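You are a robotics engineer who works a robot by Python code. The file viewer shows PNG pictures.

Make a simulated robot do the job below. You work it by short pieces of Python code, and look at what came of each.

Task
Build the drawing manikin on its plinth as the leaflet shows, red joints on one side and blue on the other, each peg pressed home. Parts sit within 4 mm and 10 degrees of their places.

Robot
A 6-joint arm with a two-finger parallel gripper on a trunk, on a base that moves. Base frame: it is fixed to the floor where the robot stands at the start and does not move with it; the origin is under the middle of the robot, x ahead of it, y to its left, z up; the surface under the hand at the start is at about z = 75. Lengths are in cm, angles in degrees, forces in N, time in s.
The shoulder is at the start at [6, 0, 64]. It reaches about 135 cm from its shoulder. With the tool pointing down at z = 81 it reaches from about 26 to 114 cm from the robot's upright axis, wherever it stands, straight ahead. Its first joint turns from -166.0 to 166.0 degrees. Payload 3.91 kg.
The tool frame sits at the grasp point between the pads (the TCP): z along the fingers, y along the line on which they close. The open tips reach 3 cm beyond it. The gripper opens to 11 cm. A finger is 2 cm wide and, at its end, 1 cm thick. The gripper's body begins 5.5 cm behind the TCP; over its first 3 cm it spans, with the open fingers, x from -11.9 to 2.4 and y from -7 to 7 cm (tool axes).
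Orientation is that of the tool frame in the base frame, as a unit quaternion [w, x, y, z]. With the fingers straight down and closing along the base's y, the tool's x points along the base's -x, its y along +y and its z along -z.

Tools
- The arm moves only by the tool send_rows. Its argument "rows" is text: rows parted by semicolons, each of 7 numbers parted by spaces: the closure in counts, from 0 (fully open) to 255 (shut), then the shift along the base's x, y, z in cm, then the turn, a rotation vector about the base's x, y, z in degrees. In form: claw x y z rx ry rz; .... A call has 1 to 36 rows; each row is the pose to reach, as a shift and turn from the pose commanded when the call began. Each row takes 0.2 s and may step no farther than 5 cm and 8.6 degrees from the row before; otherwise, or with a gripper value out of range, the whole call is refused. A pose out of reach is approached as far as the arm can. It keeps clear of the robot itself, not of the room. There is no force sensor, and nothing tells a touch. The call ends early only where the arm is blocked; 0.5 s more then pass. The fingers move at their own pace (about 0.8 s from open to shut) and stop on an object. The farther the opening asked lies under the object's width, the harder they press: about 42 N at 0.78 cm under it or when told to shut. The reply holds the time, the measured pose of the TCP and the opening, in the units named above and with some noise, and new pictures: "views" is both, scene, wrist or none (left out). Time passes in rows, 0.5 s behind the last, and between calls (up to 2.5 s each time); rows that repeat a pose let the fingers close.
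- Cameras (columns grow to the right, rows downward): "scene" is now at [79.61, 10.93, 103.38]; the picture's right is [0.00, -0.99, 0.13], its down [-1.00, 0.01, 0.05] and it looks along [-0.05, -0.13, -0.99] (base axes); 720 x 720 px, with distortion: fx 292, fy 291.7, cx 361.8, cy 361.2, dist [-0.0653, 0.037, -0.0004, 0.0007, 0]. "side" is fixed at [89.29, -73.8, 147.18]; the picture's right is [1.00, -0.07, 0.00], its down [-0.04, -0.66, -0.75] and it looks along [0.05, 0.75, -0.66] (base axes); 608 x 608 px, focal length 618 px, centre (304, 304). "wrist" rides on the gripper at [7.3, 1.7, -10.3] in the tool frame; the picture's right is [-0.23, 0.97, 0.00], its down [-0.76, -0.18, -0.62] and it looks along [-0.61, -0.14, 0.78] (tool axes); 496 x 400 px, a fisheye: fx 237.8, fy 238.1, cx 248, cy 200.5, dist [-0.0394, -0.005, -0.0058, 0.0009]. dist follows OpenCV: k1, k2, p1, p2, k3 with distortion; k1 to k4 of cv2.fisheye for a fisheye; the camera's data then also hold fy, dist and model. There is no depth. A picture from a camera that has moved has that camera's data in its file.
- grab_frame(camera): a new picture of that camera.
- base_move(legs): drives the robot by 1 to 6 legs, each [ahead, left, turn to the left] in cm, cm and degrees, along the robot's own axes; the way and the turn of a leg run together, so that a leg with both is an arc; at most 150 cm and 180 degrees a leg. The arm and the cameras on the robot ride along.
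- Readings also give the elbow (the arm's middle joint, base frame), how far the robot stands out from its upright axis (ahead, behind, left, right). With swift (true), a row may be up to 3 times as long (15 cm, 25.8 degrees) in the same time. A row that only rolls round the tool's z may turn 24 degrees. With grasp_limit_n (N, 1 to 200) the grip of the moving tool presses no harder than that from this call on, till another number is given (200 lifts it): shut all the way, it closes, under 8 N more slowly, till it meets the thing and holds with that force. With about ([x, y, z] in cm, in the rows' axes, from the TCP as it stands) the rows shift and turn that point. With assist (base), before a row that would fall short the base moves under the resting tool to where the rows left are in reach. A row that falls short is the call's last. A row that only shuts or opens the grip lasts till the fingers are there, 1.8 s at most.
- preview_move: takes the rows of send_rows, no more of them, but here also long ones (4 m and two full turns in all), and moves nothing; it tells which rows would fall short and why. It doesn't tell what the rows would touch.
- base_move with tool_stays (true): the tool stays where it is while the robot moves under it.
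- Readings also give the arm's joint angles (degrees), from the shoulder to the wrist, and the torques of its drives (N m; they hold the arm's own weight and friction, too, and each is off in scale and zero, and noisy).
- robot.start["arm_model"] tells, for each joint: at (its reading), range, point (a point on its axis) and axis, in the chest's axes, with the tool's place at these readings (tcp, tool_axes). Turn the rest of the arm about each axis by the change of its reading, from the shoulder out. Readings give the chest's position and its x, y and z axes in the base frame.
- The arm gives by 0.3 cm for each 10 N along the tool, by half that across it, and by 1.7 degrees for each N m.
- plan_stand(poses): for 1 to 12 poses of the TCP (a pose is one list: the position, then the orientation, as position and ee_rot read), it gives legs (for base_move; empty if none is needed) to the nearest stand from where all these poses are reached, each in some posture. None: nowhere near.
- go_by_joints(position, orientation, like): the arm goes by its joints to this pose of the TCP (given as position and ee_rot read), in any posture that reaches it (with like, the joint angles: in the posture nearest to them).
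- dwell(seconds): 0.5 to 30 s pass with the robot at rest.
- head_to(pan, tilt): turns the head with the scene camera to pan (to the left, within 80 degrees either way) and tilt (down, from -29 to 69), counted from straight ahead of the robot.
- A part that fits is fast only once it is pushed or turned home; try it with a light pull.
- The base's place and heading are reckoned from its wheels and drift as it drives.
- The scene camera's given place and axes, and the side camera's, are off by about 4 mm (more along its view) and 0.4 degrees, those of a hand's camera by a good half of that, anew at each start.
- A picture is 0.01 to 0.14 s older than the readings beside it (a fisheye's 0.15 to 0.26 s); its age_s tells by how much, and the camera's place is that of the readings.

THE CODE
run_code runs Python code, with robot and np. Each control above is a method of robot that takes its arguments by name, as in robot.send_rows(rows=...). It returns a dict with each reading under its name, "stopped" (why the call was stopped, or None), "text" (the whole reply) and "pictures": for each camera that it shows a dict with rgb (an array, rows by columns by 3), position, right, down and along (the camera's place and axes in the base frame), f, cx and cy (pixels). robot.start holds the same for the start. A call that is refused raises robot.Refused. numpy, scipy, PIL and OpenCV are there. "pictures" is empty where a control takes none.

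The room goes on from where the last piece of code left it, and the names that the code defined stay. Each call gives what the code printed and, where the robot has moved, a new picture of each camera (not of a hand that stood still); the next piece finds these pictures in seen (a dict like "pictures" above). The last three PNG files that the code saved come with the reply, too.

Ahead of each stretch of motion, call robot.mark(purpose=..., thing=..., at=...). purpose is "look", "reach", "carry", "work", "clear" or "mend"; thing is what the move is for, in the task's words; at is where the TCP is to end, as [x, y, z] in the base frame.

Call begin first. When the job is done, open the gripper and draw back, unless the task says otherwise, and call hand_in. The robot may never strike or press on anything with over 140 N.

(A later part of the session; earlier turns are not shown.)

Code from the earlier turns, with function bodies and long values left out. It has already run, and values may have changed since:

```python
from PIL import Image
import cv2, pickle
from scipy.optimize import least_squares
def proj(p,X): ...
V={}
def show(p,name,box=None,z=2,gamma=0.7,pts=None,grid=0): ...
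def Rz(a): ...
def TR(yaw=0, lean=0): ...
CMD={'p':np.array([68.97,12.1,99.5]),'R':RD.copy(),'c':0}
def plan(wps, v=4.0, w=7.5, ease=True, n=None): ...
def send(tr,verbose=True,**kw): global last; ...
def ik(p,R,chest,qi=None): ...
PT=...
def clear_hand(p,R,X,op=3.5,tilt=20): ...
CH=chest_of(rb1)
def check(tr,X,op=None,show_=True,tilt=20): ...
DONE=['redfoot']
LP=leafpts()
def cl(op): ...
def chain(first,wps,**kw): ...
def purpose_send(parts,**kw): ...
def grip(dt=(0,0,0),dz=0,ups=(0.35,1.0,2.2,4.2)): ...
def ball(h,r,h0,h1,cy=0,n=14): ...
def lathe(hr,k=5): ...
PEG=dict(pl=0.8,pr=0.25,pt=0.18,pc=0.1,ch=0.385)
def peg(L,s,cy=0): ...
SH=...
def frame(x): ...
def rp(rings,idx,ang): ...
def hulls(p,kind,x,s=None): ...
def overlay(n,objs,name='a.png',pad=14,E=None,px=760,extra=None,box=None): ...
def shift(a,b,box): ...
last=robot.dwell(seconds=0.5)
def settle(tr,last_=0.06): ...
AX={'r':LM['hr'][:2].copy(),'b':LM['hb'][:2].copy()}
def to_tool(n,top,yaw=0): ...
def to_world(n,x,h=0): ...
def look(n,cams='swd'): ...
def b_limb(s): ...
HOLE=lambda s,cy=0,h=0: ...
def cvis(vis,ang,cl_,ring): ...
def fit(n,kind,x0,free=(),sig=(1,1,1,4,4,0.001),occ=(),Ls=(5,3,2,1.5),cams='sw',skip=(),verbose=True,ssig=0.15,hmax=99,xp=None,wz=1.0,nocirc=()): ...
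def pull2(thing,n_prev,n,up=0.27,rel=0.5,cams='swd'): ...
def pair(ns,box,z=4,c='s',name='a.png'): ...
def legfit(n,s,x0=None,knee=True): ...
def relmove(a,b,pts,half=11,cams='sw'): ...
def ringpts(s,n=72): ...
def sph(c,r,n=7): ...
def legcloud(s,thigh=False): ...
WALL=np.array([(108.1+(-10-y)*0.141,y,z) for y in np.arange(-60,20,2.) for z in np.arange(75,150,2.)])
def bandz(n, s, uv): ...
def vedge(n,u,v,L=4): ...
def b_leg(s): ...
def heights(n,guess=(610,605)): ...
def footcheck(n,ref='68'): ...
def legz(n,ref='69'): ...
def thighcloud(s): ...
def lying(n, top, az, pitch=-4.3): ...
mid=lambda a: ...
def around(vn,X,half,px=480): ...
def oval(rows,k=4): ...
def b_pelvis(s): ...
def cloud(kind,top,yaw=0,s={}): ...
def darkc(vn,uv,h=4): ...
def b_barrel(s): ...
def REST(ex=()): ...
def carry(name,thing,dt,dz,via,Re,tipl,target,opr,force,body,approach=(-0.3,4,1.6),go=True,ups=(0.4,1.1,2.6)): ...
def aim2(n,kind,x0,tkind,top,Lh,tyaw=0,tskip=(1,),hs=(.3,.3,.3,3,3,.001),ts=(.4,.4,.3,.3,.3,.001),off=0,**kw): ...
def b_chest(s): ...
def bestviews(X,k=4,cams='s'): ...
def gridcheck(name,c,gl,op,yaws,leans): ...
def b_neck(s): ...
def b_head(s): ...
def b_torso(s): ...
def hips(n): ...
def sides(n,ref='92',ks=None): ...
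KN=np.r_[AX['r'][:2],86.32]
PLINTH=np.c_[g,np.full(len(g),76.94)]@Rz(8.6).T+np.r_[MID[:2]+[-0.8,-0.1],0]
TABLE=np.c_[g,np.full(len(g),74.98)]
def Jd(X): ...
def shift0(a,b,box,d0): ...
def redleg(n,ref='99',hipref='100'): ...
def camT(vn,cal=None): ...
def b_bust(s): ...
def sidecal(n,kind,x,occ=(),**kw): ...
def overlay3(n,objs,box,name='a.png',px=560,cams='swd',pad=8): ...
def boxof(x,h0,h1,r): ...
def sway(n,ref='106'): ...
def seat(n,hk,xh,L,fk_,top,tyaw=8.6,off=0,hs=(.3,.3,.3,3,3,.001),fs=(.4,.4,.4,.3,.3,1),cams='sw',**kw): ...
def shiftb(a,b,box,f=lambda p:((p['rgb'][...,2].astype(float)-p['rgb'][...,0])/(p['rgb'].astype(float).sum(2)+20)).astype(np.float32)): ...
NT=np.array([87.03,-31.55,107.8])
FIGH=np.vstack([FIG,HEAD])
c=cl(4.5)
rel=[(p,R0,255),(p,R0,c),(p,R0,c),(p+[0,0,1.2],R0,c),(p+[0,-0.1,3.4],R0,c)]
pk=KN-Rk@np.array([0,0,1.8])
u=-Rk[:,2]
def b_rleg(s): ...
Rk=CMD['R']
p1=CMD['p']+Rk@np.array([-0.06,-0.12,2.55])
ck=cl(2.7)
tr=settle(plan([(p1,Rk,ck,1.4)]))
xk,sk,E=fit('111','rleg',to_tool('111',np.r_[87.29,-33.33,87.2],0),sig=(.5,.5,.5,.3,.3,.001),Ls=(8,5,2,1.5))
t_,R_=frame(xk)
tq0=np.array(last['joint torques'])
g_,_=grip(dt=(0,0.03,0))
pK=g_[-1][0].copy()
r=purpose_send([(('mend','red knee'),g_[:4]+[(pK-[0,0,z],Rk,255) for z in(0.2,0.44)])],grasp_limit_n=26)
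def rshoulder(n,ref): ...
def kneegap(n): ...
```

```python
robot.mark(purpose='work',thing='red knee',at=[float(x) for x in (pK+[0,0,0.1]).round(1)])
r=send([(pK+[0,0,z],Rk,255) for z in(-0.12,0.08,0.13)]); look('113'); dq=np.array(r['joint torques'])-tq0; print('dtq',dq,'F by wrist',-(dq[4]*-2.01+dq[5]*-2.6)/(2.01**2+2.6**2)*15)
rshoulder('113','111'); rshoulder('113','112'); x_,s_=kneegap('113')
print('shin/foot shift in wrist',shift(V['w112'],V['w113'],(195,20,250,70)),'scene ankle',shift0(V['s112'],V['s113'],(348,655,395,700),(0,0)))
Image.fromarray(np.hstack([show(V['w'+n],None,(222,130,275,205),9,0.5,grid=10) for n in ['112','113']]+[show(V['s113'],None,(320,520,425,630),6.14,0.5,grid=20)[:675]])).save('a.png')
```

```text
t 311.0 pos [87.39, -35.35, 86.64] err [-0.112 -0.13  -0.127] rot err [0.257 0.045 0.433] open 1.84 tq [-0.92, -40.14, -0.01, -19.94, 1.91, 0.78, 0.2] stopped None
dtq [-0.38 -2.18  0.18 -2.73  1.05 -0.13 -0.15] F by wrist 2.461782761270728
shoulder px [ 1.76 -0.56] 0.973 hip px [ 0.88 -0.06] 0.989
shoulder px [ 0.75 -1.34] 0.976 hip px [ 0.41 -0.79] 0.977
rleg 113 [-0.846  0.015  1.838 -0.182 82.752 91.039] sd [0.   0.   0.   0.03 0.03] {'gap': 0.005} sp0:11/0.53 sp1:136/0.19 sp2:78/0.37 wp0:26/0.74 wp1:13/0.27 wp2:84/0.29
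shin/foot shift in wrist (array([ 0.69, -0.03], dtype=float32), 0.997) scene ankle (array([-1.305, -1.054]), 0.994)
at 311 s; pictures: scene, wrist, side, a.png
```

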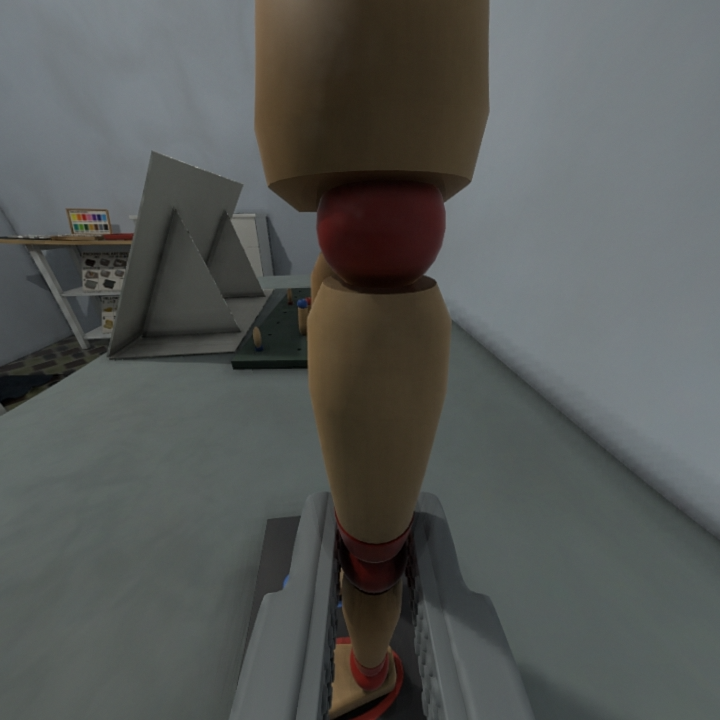

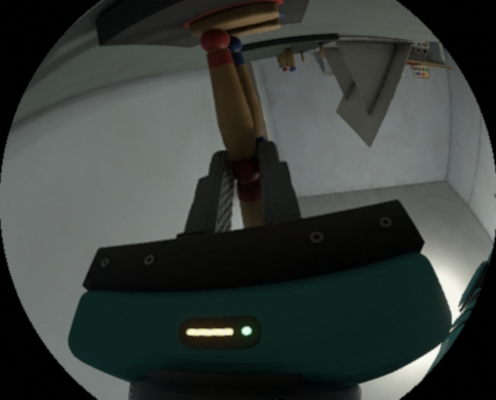

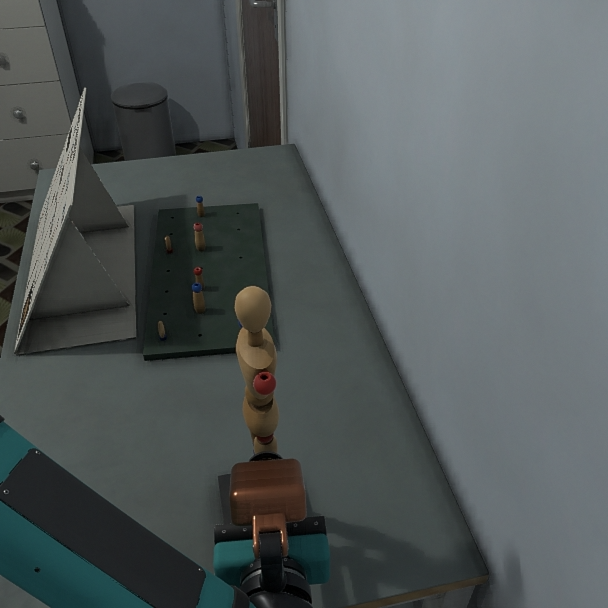

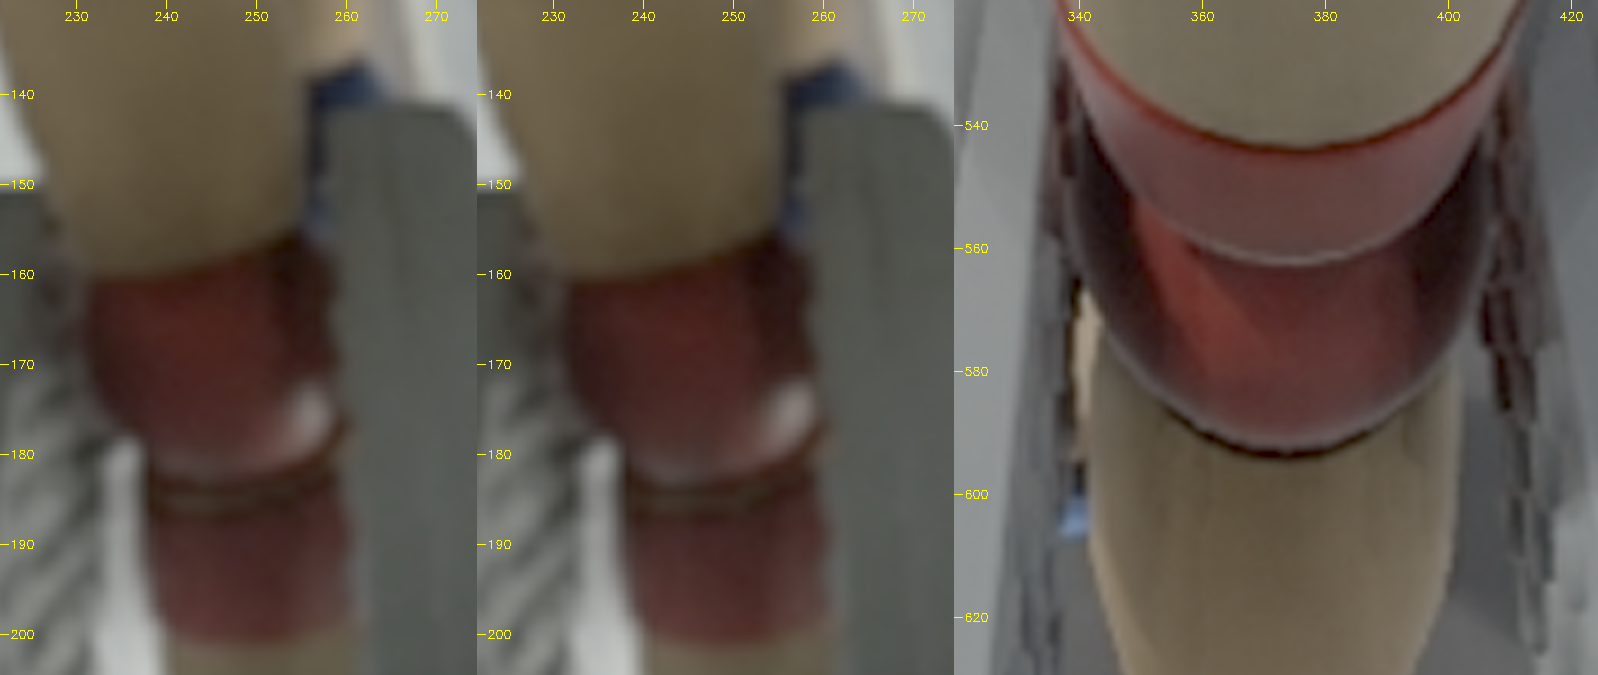

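```python
print('plinth in wrist',shift(V['w112'],V['w113'],(110,12,180,55)),'ring',shift0(V['s112'],V['s113'],(385,650,412,718),(0,0)),'foot',shift(V['s112'],V['s113'],(335,690,392,719)))
for nm in['blueupper','redupper','redfore','bluefore','bluehand','redhand']:
    X=np.array(PT[nm][:3],float); X[2]=(X[2]+76.36)/2; bv=bestviews(X,6); print(nm,bv,bestviews(X,3,'w'))
def tile(nm,views,half=3.4,px=440):
    X=np.array(PT[nm][:3],float); X[2]=(X[2]+76.36)/2; return np.hstack([around(v,X,half,px) for v in views])
Image.fromarray(np.vstack([tile('blueupper',['s57','s6','s16','w105']),tile('redupper',['s105','s87','s83','s91']),tile('redfore',['s4','s5','s57','w105'])])).save('a.png')
Image.fromarray(np.vstack([tile('bluefore',['s53','s12','s83','s91']),tile('bluehand',['s57','s20','s111','s16'],2.4),tile('redhand',['s12','s83','s91','s105'],2.4)])).save('b.png')
```

```text
plinth in wrist (array([ 0.27, -0.25], dtype=float32), 0.996) ring (array([-1.36 , -1.145]), 0.997) foot (array([-0.9 , -1.64], dtype=float32), 0.997)
blueupper [(6.6, 's57'), (12.2, 's6'), (13.1, 's3'), (14.5, 's16'), (14.5, 's17'), (16.9, 's79')] [(14.4, 'w16'), (14.4, 'w17'), (14.4, 'w79')]
redupper [(4.7, 's105'), (10.4, 's87'), (11.7, 's83'), (17.3, 's3'), (18.2, 's26'), (19.2, 's28')] [(15.1, 'w83'), (16.9, 'w91'), (17.0, 'w105')]
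redfore [(4.8, 's5'), (5.0, 's4'), (11.2, 's6'), (12.4, 's57'), (12.6, 's3'), (15.4, 's105')] [(13.9, 'w105'), (15.5, 'w57'), (16.9, 'w4')]
bluefore [(4.8, 's53'), (7.8, 's12'), (10.5, 's83'), (13.4, 's26'), (13.5, 's27'), (14.6, 's28')] [(15.0, 'w83'), (17.3, 'w53'), (17.7, 'w73')]
bluehand [(7.8, 's57'), (13.8, 's20'), (14.2, 's19'), (15.1, 's17'), (15.2, 's16'), (15.6, 's21')] [(16.3, 'w16'), (16.3, 'w17'), (17.0, 'w57')]
redhand [(8.1, 's105'), (11.4, 's91'), (11.8, 's12'), (16.9, 's83'), (18.3, 's6'), (20.0, 's3')] [(14.8, 'w91'), (15.3, 'w83'), (16.2, 'w12')]
at 311 s; pictures: a.png, b.png
```

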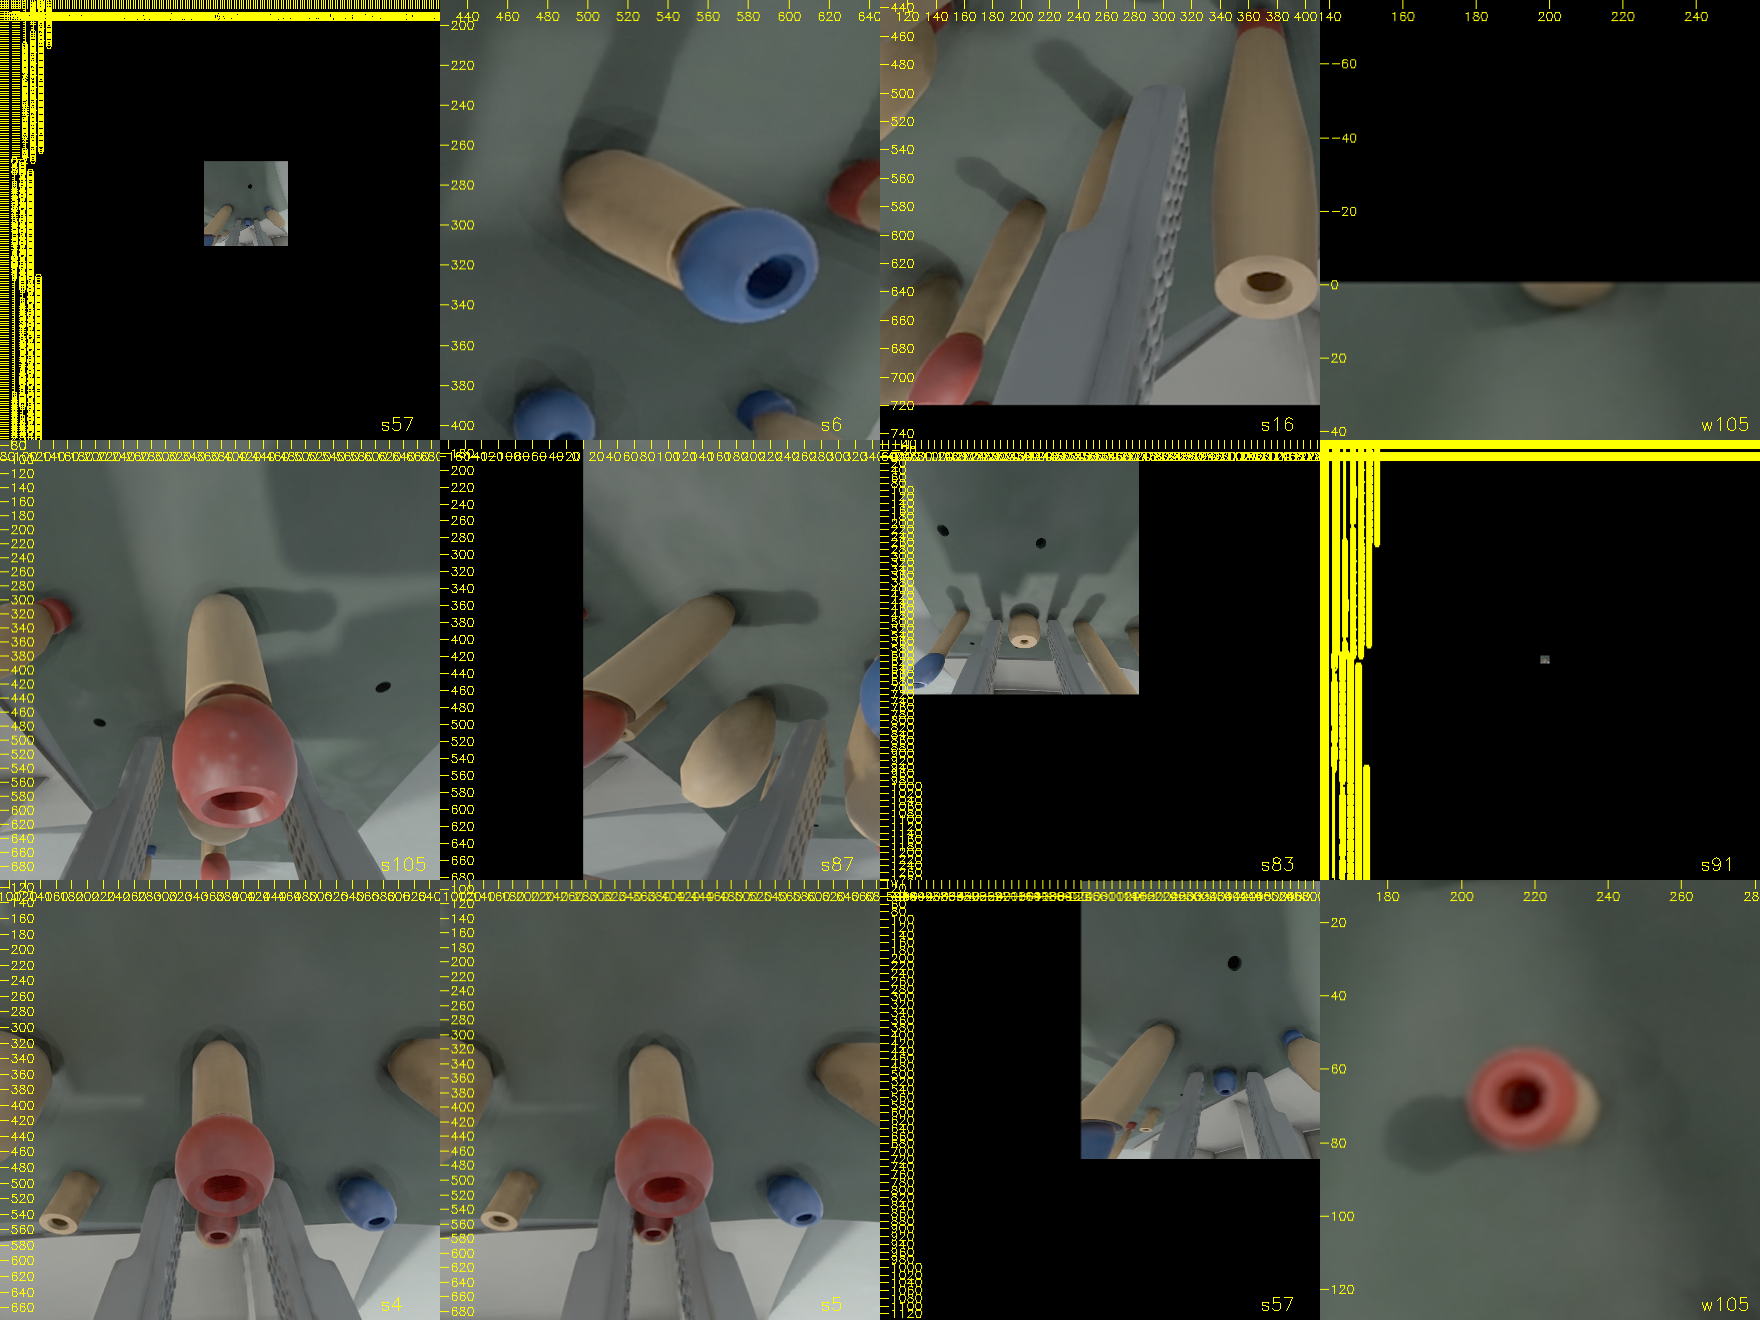

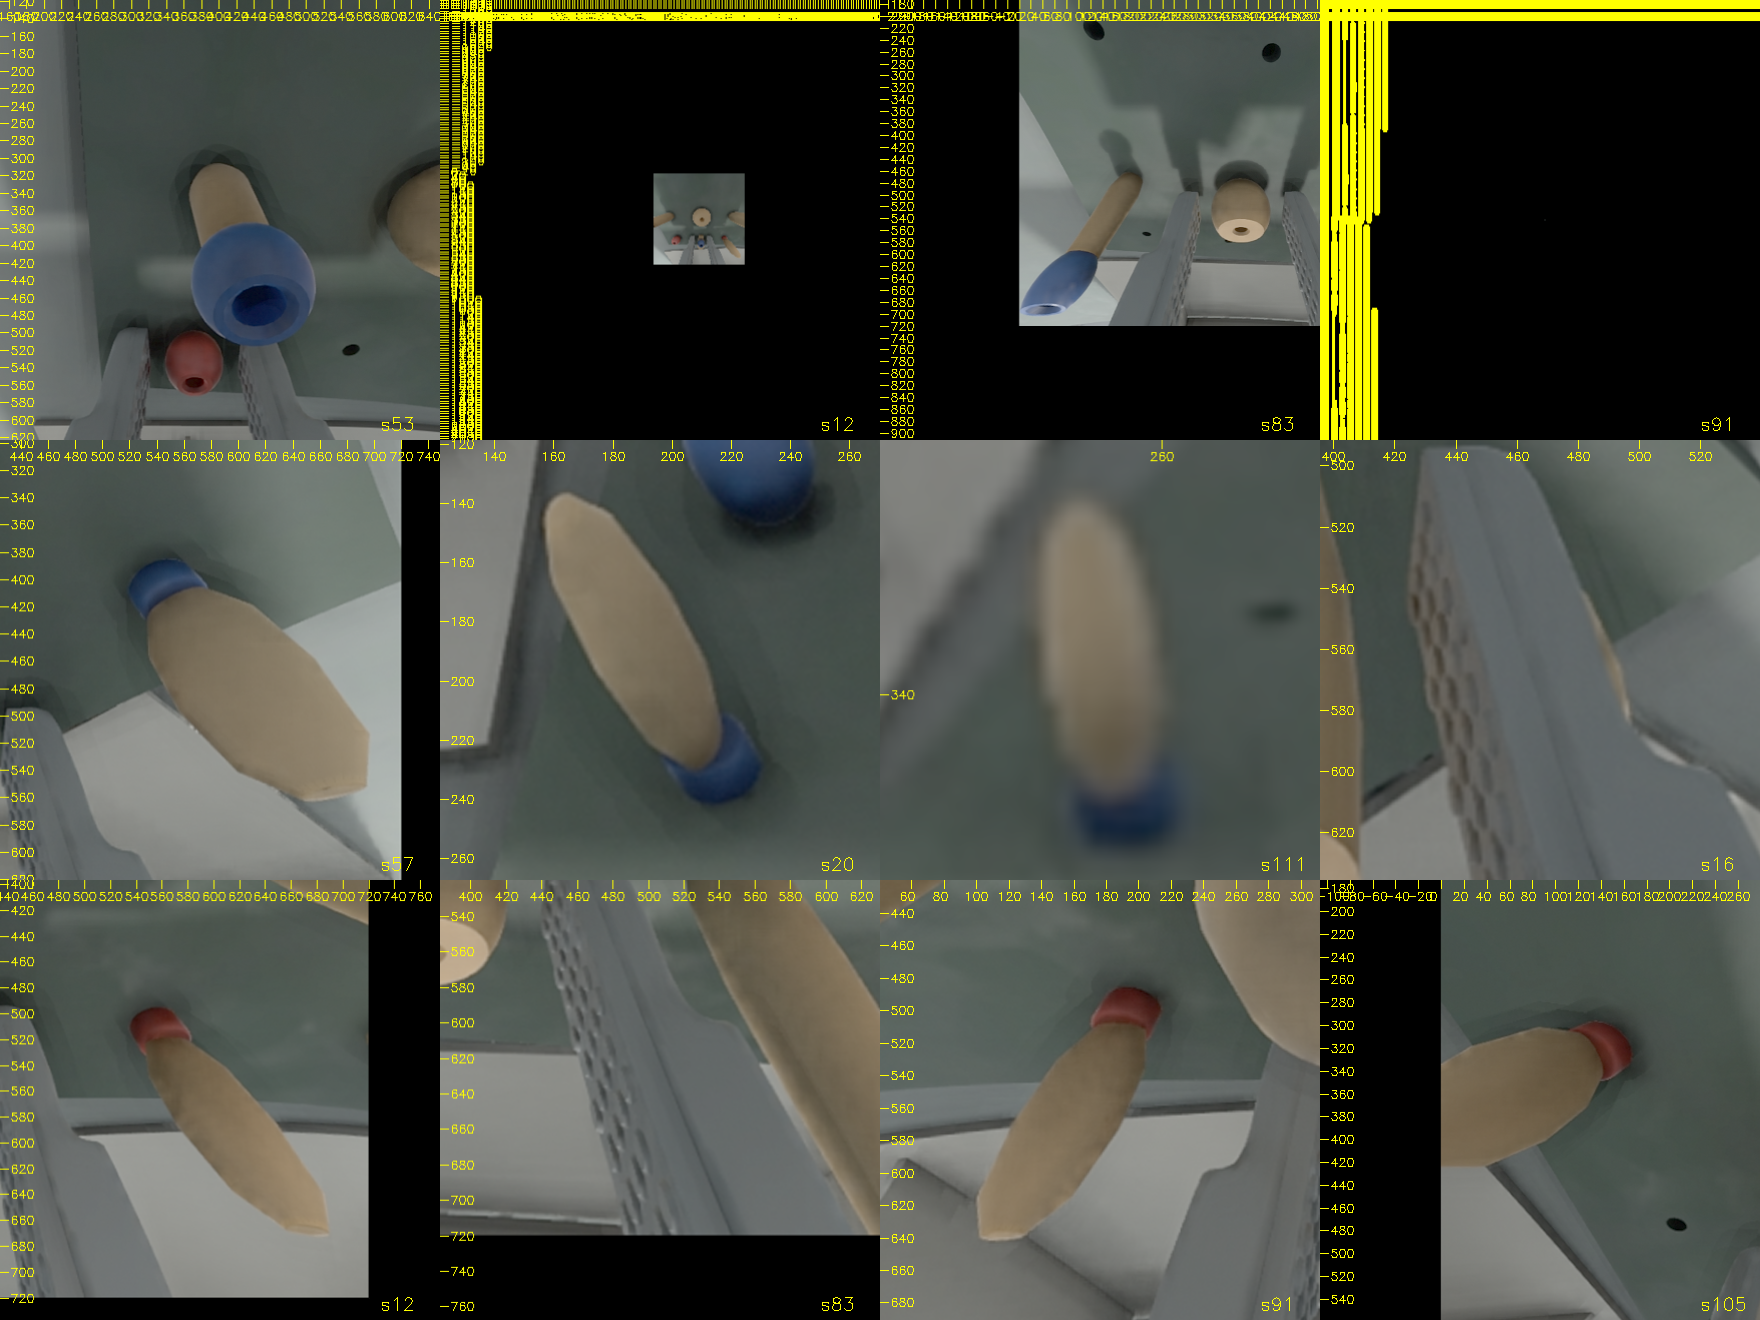

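```python
AK=[0,.25,.5,.65,.8,.9,1]
def b_arm(s):
    hb=s['hb']; hs_=[hb+(s['L']-hb)*k for k in AK]; rs=[s['a%d'%i] for i in range(7)]
    return [ball(s['hc'],s['rb'],0,hb,n=20),lathe(list(zip(hs_,rs)),3),peg(s['L'],s)],[((0,0,0,s['ch'],s['ch']),'all','s'),((0,0,hb,rs[0],rs[0]),'near','s')]
SH['upper']=(b_arm,dict(hb=1.25,hc=0.62,rb=0.78,L=5.88,pl=0.87,a0=0.7,a1=0.8,a2=0.88,a3=0.92,a4=0.92,a5=0.85,a6=0.7))
SH['fore']=(b_arm,dict(hb=0.95,hc=0.45,rb=0.66,L=4.45,pl=0.87,a0=0.52,a1=0.62,a2=0.7,a3=0.74,a4=0.75,a5=0.7,a6=0.6))
GK=[0,.1,.25,.45,.65,.85,1]
def b_hand(s):
    hb=s['hb']; rows=[(hb*k,s['t%d'%i],s['w%d'%i]) for i,k in enumerate(GK)]
    return [oval(rows,3),ball(s['hc'],s['rb'],hb,s['L'],n=12),peg(s['L'],s)],[]
SH['hand']=(b_hand,dict(hb=3.1,L=3.74,hc=3.3,rb=0.58,pl=0.87,**{'w%d'%i:w for i,w in enumerate([.35,.6,.85,.98,.95,.72,.5])},**{'t%d'%i:w for i,w in enumerate([.18,.3,.42,.49,.47,.36,.27])}))
def fitshape(kind,items,free,pos,yaw0=2.9,freeyaw=False,Ls=(6,4,2.5,1.5),skip=(2,),ssig=0.12):
    b,s=SH[kind]; parts=sorted(pos); ns=sorted({n for n,_,_ in items}); sp=np.array([s[k] for k in free])
    z=np.r_[sp,np.ravel([np.r_[pos[k],yaw0] for k in parts]),np.zeros(3*len(ns))]; z0=z.copy(); nf=len(free); npp=3*len(parts)
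    def pose(z,n,k):
        ss={**PEG,**s,**dict(zip(free,z[:nf]))}; q=z[nf+3*parts.index(k):][:3]; o=z[nf+npp+3*ns.index(n):][:3]
        return to_tool(n,np.r_[q[:2],76.36+ss['L']]+o,q[2]),ss
    for L in Ls:
        s.update(zip(free,z[:nf])); EE=[]
        for n,k,cams in items:
            try: EE.append((n,k,fit(n,kind,pose(z,n,k)[0],sig=(.002,)*6,Ls=(L,),cams=cams,skip=skip,verbose=False)[2]))
            except Exception as e: print('skip',n,k)
        def f(z,det=False):
            o=[]
            for n,k,E in EE:
                x,ss=pose(z,n,k); pcs,cir=b(ss); t,R=frame(x); oo=[]
                for c,p,(ty,j),idx,ang,m,nr,w in E:
                    rg=pcs[j] if ty=='p' else [cir[j][0]]; Xl=rp(rg,idx[:,0],ang[:,0])*(1-ang[:,2:])+rp(rg,idx[:,1],ang[:,1])*ang[:,2:]
                    e=((proj(p,Xl@R.T+t)-m)*nr).sum(1); oo.append(e if det else e*w/0.5)
                o.append(np.concatenate(oo) if oo else np.zeros(0))
            if det: return o
            sg=np.r_[[ssig]*nf,np.tile([.3,.3,6 if freeyaw else .002],len(parts)),[.06]*(3*len(ns))]
            return np.concatenate(o+[(z-z0)/sg])
        z=least_squares(f,z,loss='cauchy',f_scale=max(1,L/2),max_nfev=25).x
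    s.update(zip(free,[float(v) for v in z[:nf]])); print(kind,{k:round(s[k],3) for k in s}); print({k:z[nf+3*i:][:3].round(2) for i,k in enumerate(parts)})
    print([(n,k,len(e),round(float(np.median(np.abs(e))),2)) for (n,k,_),e in zip(EE,f(z,True)) if len(e)])
    ims=[]
    for n,k,cams in items:
        x,ss=pose(z,n,k); p=camT(cams[0]+n); pts=np.vstack([h[0] for h in hulls(p,kind,x)[:2]]); lo=pts.min(0)-8; hi=pts.max(0)+8; m=(lo+hi)/2; h=min((hi-lo).max()/2,250)
        ims.append(cv2.resize(show(V[cams[0]+n],None,(m[0]-h,m[1]-h,m[0]+h,m[1]+h),380/(2*h),0.55,pts=pts),(380,380)))
    return {k:z[nf+3*i:][:3] for i,k in enumerate(parts)},ims
fa=['hb','hc','rb','L']+['a%d'%i for i in range(7)]
import time; t0=time.time()
PU,im1=fitshape('upper',[('105','redupper','s'),('87','redupper','s'),('83','redupper','sw'),('6','blueupper','s'),('57','blueupper','sw')],fa,dict(redupper=np.array([75.53,24.89]),blueupper=np.array([76.47,6.99])),Ls=(10,6,3,1.5))
print(time.time()-t0)
Image.fromarray(np.hstack(im1)).save('a.png')
```

```text
upper {'hb': 1.261, 'hc': 0.631, 'rb': 0.814, 'L': 5.827, 'pl': 0.87, 'a0': 0.718, 'a1': 0.807, 'a2': 0.896, 'a3': 0.937, 'a4': 0.898, 'a5': 0.843, 'a6': 0.681}
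{'blueupper': array([76.45,  6.96,  2.9 ]), 'redupper': array([75.57, 24.9 ,  2.9 ])}
[('105', 'redupper', 266, 0.18), ('87', 'redupper', 163, 0.21), ('83', 'redupper', 226, 0.35), ('6', 'blueupper', 187, 0.13), ('57', 'blueupper', 246, 0.17)]
7.2191362380981445
at 311 s; pictures: a.png
```

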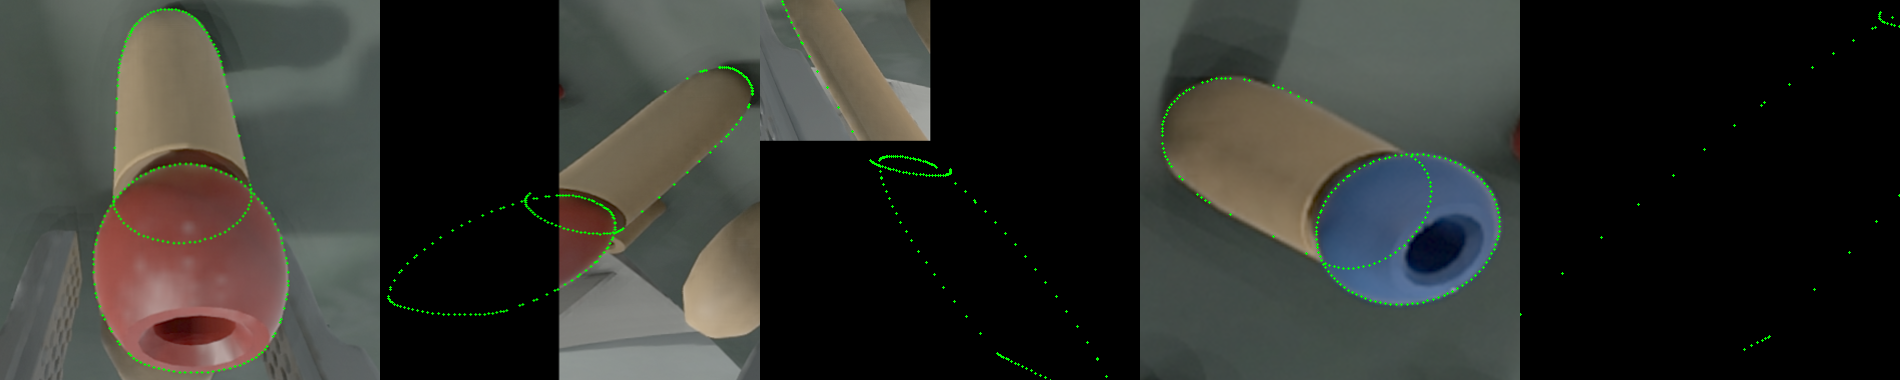

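```python
PF,im2=fitshape('fore',[('4','redfore','s'),('105','redfore','w'),('53','bluefore','s'),('83','bluefore','sw'),('16','redfore','s')],fa,dict(redfore=np.array([76.17,12.94]),bluefore=np.array([75.0,37.05])),Ls=(10,6,3,1.5))
fh=['hb','hc','rb','L']+['w%d'%i for i in range(7)]+['t%d'%i for i in range(7)]
PH,im3=fitshape('hand',[('57','bluehand','sw'),('20','bluehand','s'),('12','redhand','sw'),('91','redhand','sw'),('105','redhand','s')],fh,dict(bluehand=np.array([70.82,0.7]),redhand=np.array([69.62,24.4])),freeyaw=True,Ls=(12,6,3,1.5))
Image.fromarray(np.vstack([np.hstack(im2),np.hstack(im3)])).save('b.png')
```

```text
fore {'hb': 1.066, 'hc': 0.532, 'rb': 0.734, 'L': 4.431, 'pl': 0.87, 'a0': 0.53, 'a1': 0.599, 'a2': 0.663, 'a3': 0.702, 'a4': 0.718, 'a5': 0.654, 'a6': 0.587}
{'bluefore': array([75.03, 36.88,  2.9 ]), 'redfore': array([76.2 , 12.84,  2.9 ])}
[('4', 'redfore', 215, 0.12), ('105', 'redfore', 67, 0.44), ('53', 'bluefore', 198, 0.17), ('83', 'bluefore', 364, 0.19), ('16', 'redfore', 114, 0.12)]
hand {'hb': 2.782, 'L': 3.62, 'hc': 3.341, 'rb': 0.62, 'pl': 0.87, 'w0': 0.297, 'w1': 0.579, 'w2': 0.768, 'w3': 0.904, 'w4': 0.899, 'w5': 0.859, 'w6': 0.644, 't0': 0.162, 't1': 0.32, 't2': 0.401, 't3': 0.468, 't4': 0.463, 't5': 0.418, 't6': 0.34}
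{'bluehand': array([70.76,  0.69,  2.77]), 'redhand': array([69.64, 24.64,  3.15])}
[('57', 'bluehand', 190, 0.22), ('20', 'bluehand', 132, 0.2), ('12', 'redhand', 265, 0.32), ('91', 'redhand', 266, 0.2), ('105', 'redhand', 121, 0.28)]
at 311 s; pictures: b.png
```

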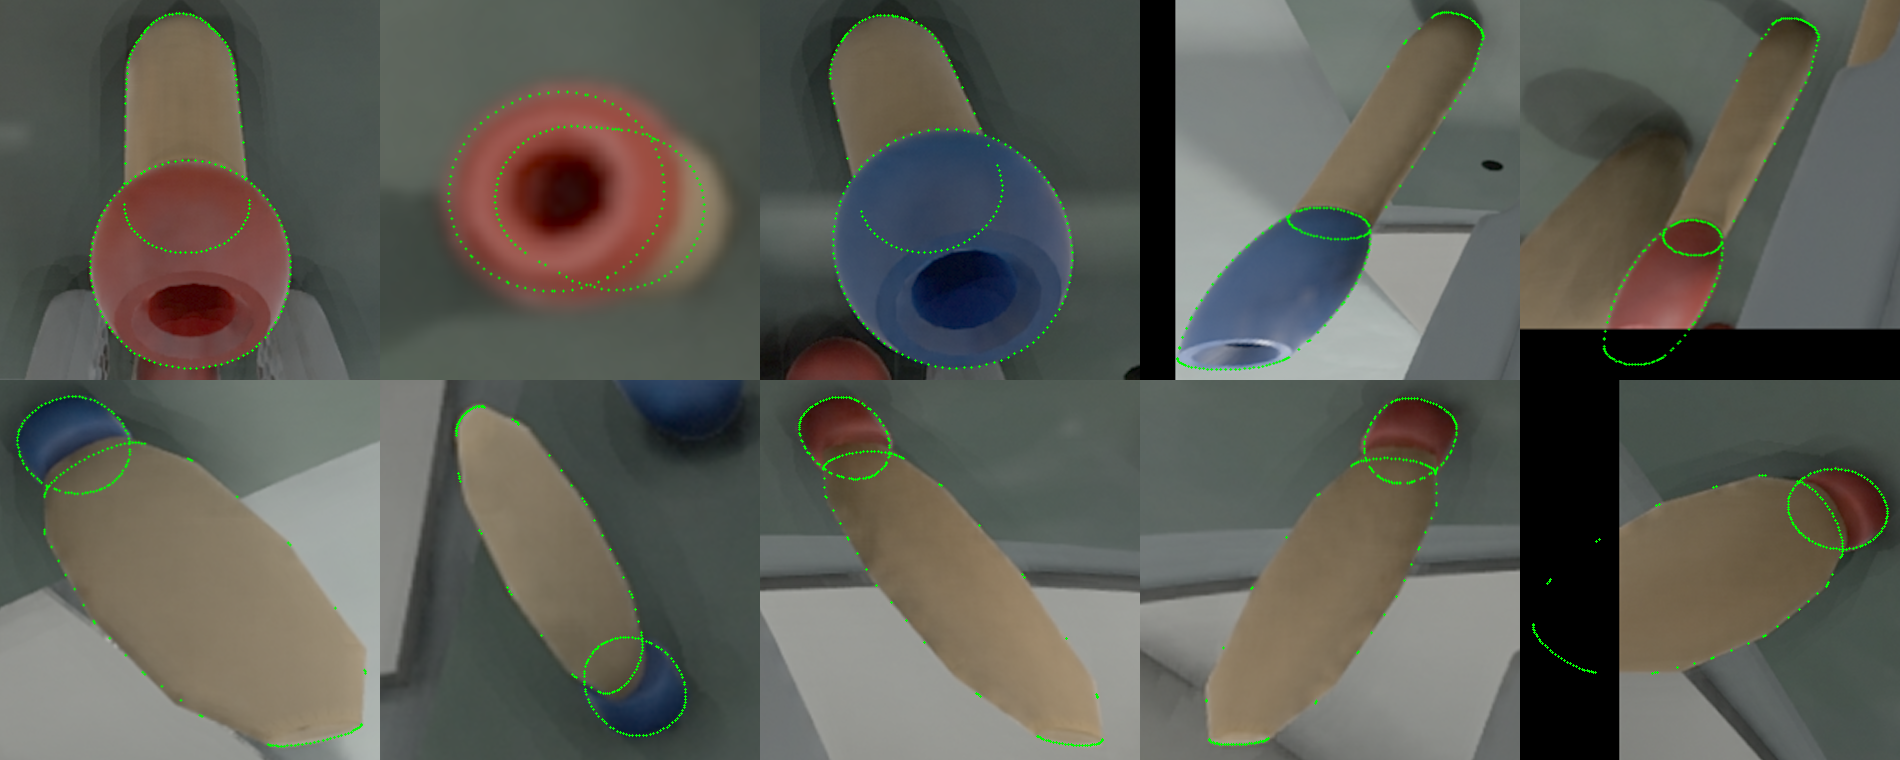

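```python
SHO={'b':NT+Rz(8.6)@[0,4.29,0]-[0,0,2.04],'r':NT+Rz(8.6)@[0,-4.29,0]-[0,0,2.04]}; print(SHO)
LU,LF,LH=SH['upper'][1]['L'],SH['fore'][1]['L'],SH['hand'][1]['L']
for k,v in {**PU,**PF,**PH}.items():
    L_={'upper':LU,'fore':LF,'hand':LH}[k.replace('red','').replace('blue','')]; PT[k]=(v[0],v[1],76.36+L_,PT[k][3])
D0=list(DONE)
for nm,h,gz,op in(('bluefore',3.5,2.1,2.6),('redfore',3.5,2.1,2.6),('bluehand',1.5,2.0,2.4),('redhand',1.5,2.0,2.4)):
    DONE[:]=D0+['blueupper','redupper']+(['bluefore','redfore'] if 'hand' in nm else []); print(nm)
    try: gridcheck(nm,np.array(PT[nm][:3])-[0,0,h],(0,0,gz),op,(92.9,-87.1,2.9),(20,10,0,-10,-20,-30))
    except Exception as e: print(e)
DONE[:]=D0
for side in'br':
    for z in(111,116,122):
        print(side,z,[(yaw,lean,ik(np.r_[SHO[side][:2],z],TR(yaw,lean),CH)[0][5].round(0)) for yaw in(98.6,-81.4) for lean in(0,-10,-20)])
```

```text
{'b': array([ 86.388, -27.308, 105.76 ]), 'r': array([ 87.672, -35.792, 105.76 ])}
bluefore
  92   2.7 fore   5.4 wcam  |   3.2 fore   7.3 wcam  |   3.3 fore   9.3 wcam  |   2.9 fore  10.5 fing  |   2.0 fore  10.4 fing  |   0.7 fore  10.3 fing 
 -87   2.0 fore   6.9 scam  |   2.9 fore   5.2 scam  |   3.3 fore   3.6 scam  |   3.2 fore   2.4 scam  |   2.7 fore   1.9 scam  |   1.7 fore   1.9 scam 
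   2  -0.5 fore   5.6 body  |   1.7 fore   6.4 body  |   3.3 fore   7.2 body  |   4.2 fore   8.0 body  |   4.4 fore   8.9 body  |   4.1 fore   9.6 fing 
redfore
  92   2.7 fore   5.4 wcam  |   2.5 fore   5.3 scam  |   2.8 fore   3.6 scam  |   2.8 fore   2.5 scam  |   2.4 fore   1.9 scam  |   1.7 fore   1.9 scam 
 -87   2.4 fore   6.9 scam  |   2.8 fore   5.2 scam  |   2.8 fore   3.5 scam  |   2.5 fore   2.4 scam  |   7.2 body   2.0 scam  |   4.0 fore   2.0 scam 
   2  -1.8 fore   5.5 body  |   0.8 fore   6.3 body  |   2.8 fore   7.1 body  |   4.3 fore   8.0 body  |   5.2 fore   8.9 body  |   5.8 fore   9.6 fing 
bluehand
  92   4.4 body  16.9 scam  |   2.6 body  15.3 scam  |   2.2 fore  13.8 scam  |   0.3 fore  11.8 scam  |  -0.5 fore   9.3 scam  |  -1.3 fore   6.6 scam 
 -87  -0.5 fore  11.6 wcam  |   0.3 fore  14.1 wcam  |   2.2 fore  16.7 wcam  |   2.6 body  19.3 wcam  |   4.4 body  21.8 fing  |   5.7 body  21.7 fing 
   2  -3.5 wrist 17.2 body  |  -0.9 wrist 17.2 body  |   0.0 wcam  17.2 body  |   1.1 wcam  17.2 body  |   3.3 wcam  17.2 body  |   5.8 wcam  17.2 body 
redhand
  92   0.1 fore  11.6 wcam  |   1.0 fore  14.1 wcam  |   1.4 fore  16.7 wcam  |   1.4 fore  19.3 wcam  |   0.9 fore  21.8 fing  |  -0.1 fore  21.7 fing 
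 -87   0.9 fore  16.9 scam  |   1.4 fore  15.3 scam  |   1.4 fore  13.8 scam  |   1.0 fore  11.8 scam  |   0.1 fore   9.3 scam  |  -1.2 fore   6.6 scam 
   2  -2.8 fore  17.2 body  |  -0.7 fore  17.2 body  |   1.0 wcam  17.2 body  |   2.9 fore  17.2 body  |   3.8 fore  17.2 body  |   4.2 fore  17.2 body 
b 111 [(98.6, 0, np.float64(94.0)), (98.6, -10, np.float64(93.0)), (98.6, -20, np.float64(92.0)), (-81.4, 0, np.float64(94.0)), (-81.4, -10, np.float64(96.0)), (-81.4, -20, np.float64(98.0))]
b 116 [(98.6, 0, np.float64(99.0)), (98.6, -10, np.float64(98.0)), (98.6, -20, np.float64(97.0)), (-81.4, 0, np.float64(99.0)), (-81.4, -10, np.float64(101.0)), (-81.4, -20, np.float64(103.0))]
b 122 [(98.6, 0, np.float64(106.0)), (98.6, -10, np.float64(105.0)), (98.6, -20, np.float64(103.0)), (-81.4, 0, np.float64(106.0)), (-81.4, -10, np.float64(108.0)), (-81.4, -20, np.float64(109.0))]
r 111 [(98.6, 0, np.float64(94.0)), (98.6, -10, np.float64(91.0)), (98.6, -20, np.float64(89.0)), (-81.4, 0, np.float64(94.0)), (-81.4, -10, np.float64(97.0)), (-81.4, -20, np.float64(101.0))]
r 116 [(98.6, 0, np.float64(100.0)), (98.6, -10, np.float64(97.0)), (98.6, -20, np.float64(94.0)), (-81.4, 0, np.float64(100.0)), (-81.4, -10, np.float64(103.0)), (-81.4, -20, np.float64(106.0))]
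r 122 [(98.6, 0, np.float64(107.0)), (98.6, -10, np.float64(104.0)), (98.6, -20, np.float64(101.0)), (-81.4, 0, np.float64(107.0)), (-81.4, -10, np.float64(110.0)), (-81.4, -20, np.float64(112.0))]
at 311 s; pictures: none, as the robot has not moved
```

```python
Rk=CMD['R']; u=-Rk[:,2]; p=pK+[0,0,-0.02]; c=cl(3.2)
rel=[(p,Rk,c),(p,Rk,c),(p+u*1.0,Rk,c),(p+u*3.2,Rk,c)]
Ru=TR(92.9,-10); Xg=np.array(PT['blueupper'][:3])-[0,0,4.15]; pg=Xg-Ru@np.array([0,0,2.0])
tr=settle(chain(rel,[((86.5,-41.5,88.2),TR(91,78),c),((79,-41,92),TR(91,60),c),((74.5,-31,94),TR(92,38),c),((75,-12,92),TR(92.9,8),c),(pg+[0,-1.2,8.2],Ru,c),(pg+[0,0,3.2],Ru,c,3),(pg,Ru,c,1.8)]))
UB=cloud('upper',np.array(PT['blueupper'][:3]))
ws=[check(tr[2:],X) for X in(FIGH,WALL,LP,np.vstack([PLINTH,TABLE]),REST(['blueupper']),UB)]
for i,(p_,R_,c_) in enumerate(tr):
    d=clear_hand(p_,R_,np.vstack([FIGH,UB]),11*(1-c_/255)); print(i,p_.round(1),min(d,key=d.get),round(min(d.values()),1),end=' | ')
```

```text
rows 24 {'fore': 12.4, 'wrist': 6.0, 'body': 3.5, 'neck': 6.8, 'wcam': 9.9, 'scam': 3.3, 'brk': 8.9, 'fing': 0.5} q end [-36.   9.   0. 110.  -9.  68. -52.] j6 max 107.0 j7 -132.0 -52.0
rows 24 {'fore': 26.5, 'wrist': 20.5, 'body': 17.7, 'neck': 21.9, 'wcam': 25.3, 'scam': 21.1, 'brk': 23.7, 'fing': 20.8} q end [-36.   9.   0. 110.  -9.  68. -52.] j6 max 107.0 j7 -132.0 -52.0
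rows 24 {'fore': 2.9, 'wrist': 9.6, 'body': 6.8, 'neck': 10.2, 'wcam': 10.7, 'scam': 9.4, 'brk': 11.2, 'fing': 9.7} q end [-36.   9.   0. 110.  -9.  68. -52.] j6 max 107.0 j7 -132.0 -52.0
rows 24 {'fore': 14.2, 'wrist': 8.6, 'body': 9.2, 'neck': 9.8, 'wcam': 3.4, 'scam': 16.4, 'brk': 13.3, 'fing': 8.4} q end [-36.   9.   0. 110.  -9.  68. -52.] j6 max 107.0 j7 -132.0 -52.0
rows 24 {'fore': 18.9, 'wrist': 14.8, 'body': 4.4, 'neck': 7.7, 'wcam': 10.3, 'scam': 2.1, 'brk': 8.5, 'fing': 3.9} q end [-36.   9.   0. 110.  -9.  68. -52.] j6 max 107.0 j7 -132.0 -52.0
rows 24 {'fore': 17.2, 'wrist': 14.0, 'body': 3.3, 'neck': 6.2, 'wcam': 7.6, 'scam': 6.2, 'brk': 8.8, 'fing': 0.7} q end [-36.   9.   0. 110.  -9.  68. -52.] j6 max 107.0 j7 -132.0 -52.0
0 [ 87.5 -35.2  86.6] fing 0.5 | 1 [ 87.5 -35.2  86.6] fing 0.5 | 2 [ 87.5 -36.2  86.8] fing 0.5 | 3 [ 87.6 -38.4  87.1] fing 1.5 | 4 [ 87.  -40.8  87.7] fing 3.5 | 5 [ 85.  -41.5  89.2] fing 3.8 | 6 [ 81.5 -41.3  90.9] fing 4.4 | 7 [ 78.7 -40.9  92.1] scam 6.0 | 8 [ 76.7 -38.7  93. ] scam 6.2 | 9 [ 75.1 -34.8  93.7] body 5.5 | 10 [ 74.5 -30.8  94. ] body 4.1 | 11 [ 74.5 -27.2  93.9] body 3.5 | 12 [ 74.6 -23.4  93.5] body 3.6 | 13 [ 74.7 -19.5  93.1] body 4.4 | 14 [ 74.9 -15.6  92.5] body 7.6 | 15 [ 75.  -11.8  92. ] wcam 10.4 | 16 [75.3 -7.5 91.4] wcam 12.8 | 17 [75.7 -2.9 90.8] fing 10.0 | 18 [76.1  1.3 90.1] fing 6.5 | 19 [76.3  4.6 89.2] fing 4.2 | 20 [76.4  6.3 87.9] fing 2.7 | 21 [76.4  7.1 84.9] fing 0.8 | 22 [76.4  7.3 82.4] fing 0.8 | 23 [76.4  7.3 80.6] fing 0.7 | 24 [76.4  7.3 80.1] fing 0.7 | 25 [76.4  7.3 80. ] fing 0.7 |
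at 311 s; pictures: none, as the robot has not moved
```

```python
r=purpose_send([(('clear','red knee'),tr[:4]),(('reach','blue upper arm'),tr[4:])]); look('114')
xu,su,E=fit('114','upper',to_tool('114',np.array(PT['blueupper'][:3]),2.9),sig=(.5,.5,.3,.3,.3,.001),skip=(2,),Ls=(9,5,2,1.5))
print(to_world('114',xu)[0], 'contact in tool',frame(xu)[0]+frame(xu)[1][:,2]*4.2); overlay('114',[('upper',xu)])
sway('114','104'); sway('114','106'); redleg('114')
```

```text
t 313.0 pos [87.55, -38.4, 87.03] err [-0.007 -0.011 -0.032] rot err [0.257 0.045 0.433] open 3.22 tq [-1.15, -39.63, -0.22, -17.0, 0.96, 0.89, 0.37] stopped None
t 318.6 pos [76.52, 7.3, 80.01] err [ 0.09  -0.004  0.003] rot err [0.17  0.522 0.226] open 3.22 tq [-1.18, -30.23, -0.04, -19.23, -0.19, 0.08, 0.36] stopped None
upper 114 [  0.79    0.081  -2.024   0.363 -10.04   90.249] sd [0.01 0.   0.   0.08 0.17] {} sp0:3/0.18 sp1:131/0.31 sc1:12/0.09 wp0:58/0.28 wp1:63/0.30
[76.423  6.839 82.228] contact in tool [0.058 0.055 2.112]
sway 114 vs 104 rsh px [ 1.29 -0.55] xy [0.117 0.057] (0.98) hip px [ 0.56 -0.01] xy [ 0.058 -0.003] (0.99) knee px [0.11 0.1 ] xy [ 0.012 -0.014] (0.99)
sway 114 vs 106 rsh px [ 0.64 -0.46] xy [0.058 0.051] (0.97) hip px [0.28 0.  ] xy [ 0.029 -0.002] (0.99) knee px [0.16 0.17] xy [ 0.018 -0.023] (0.99)
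114 knee [0.043 0.003] 0.992 hip [ 0.994 -0.289] 0.958 ankle [-0.005 -0.024] 0.986
at 319 s; pictures: scene, wrist, side, a.png
```

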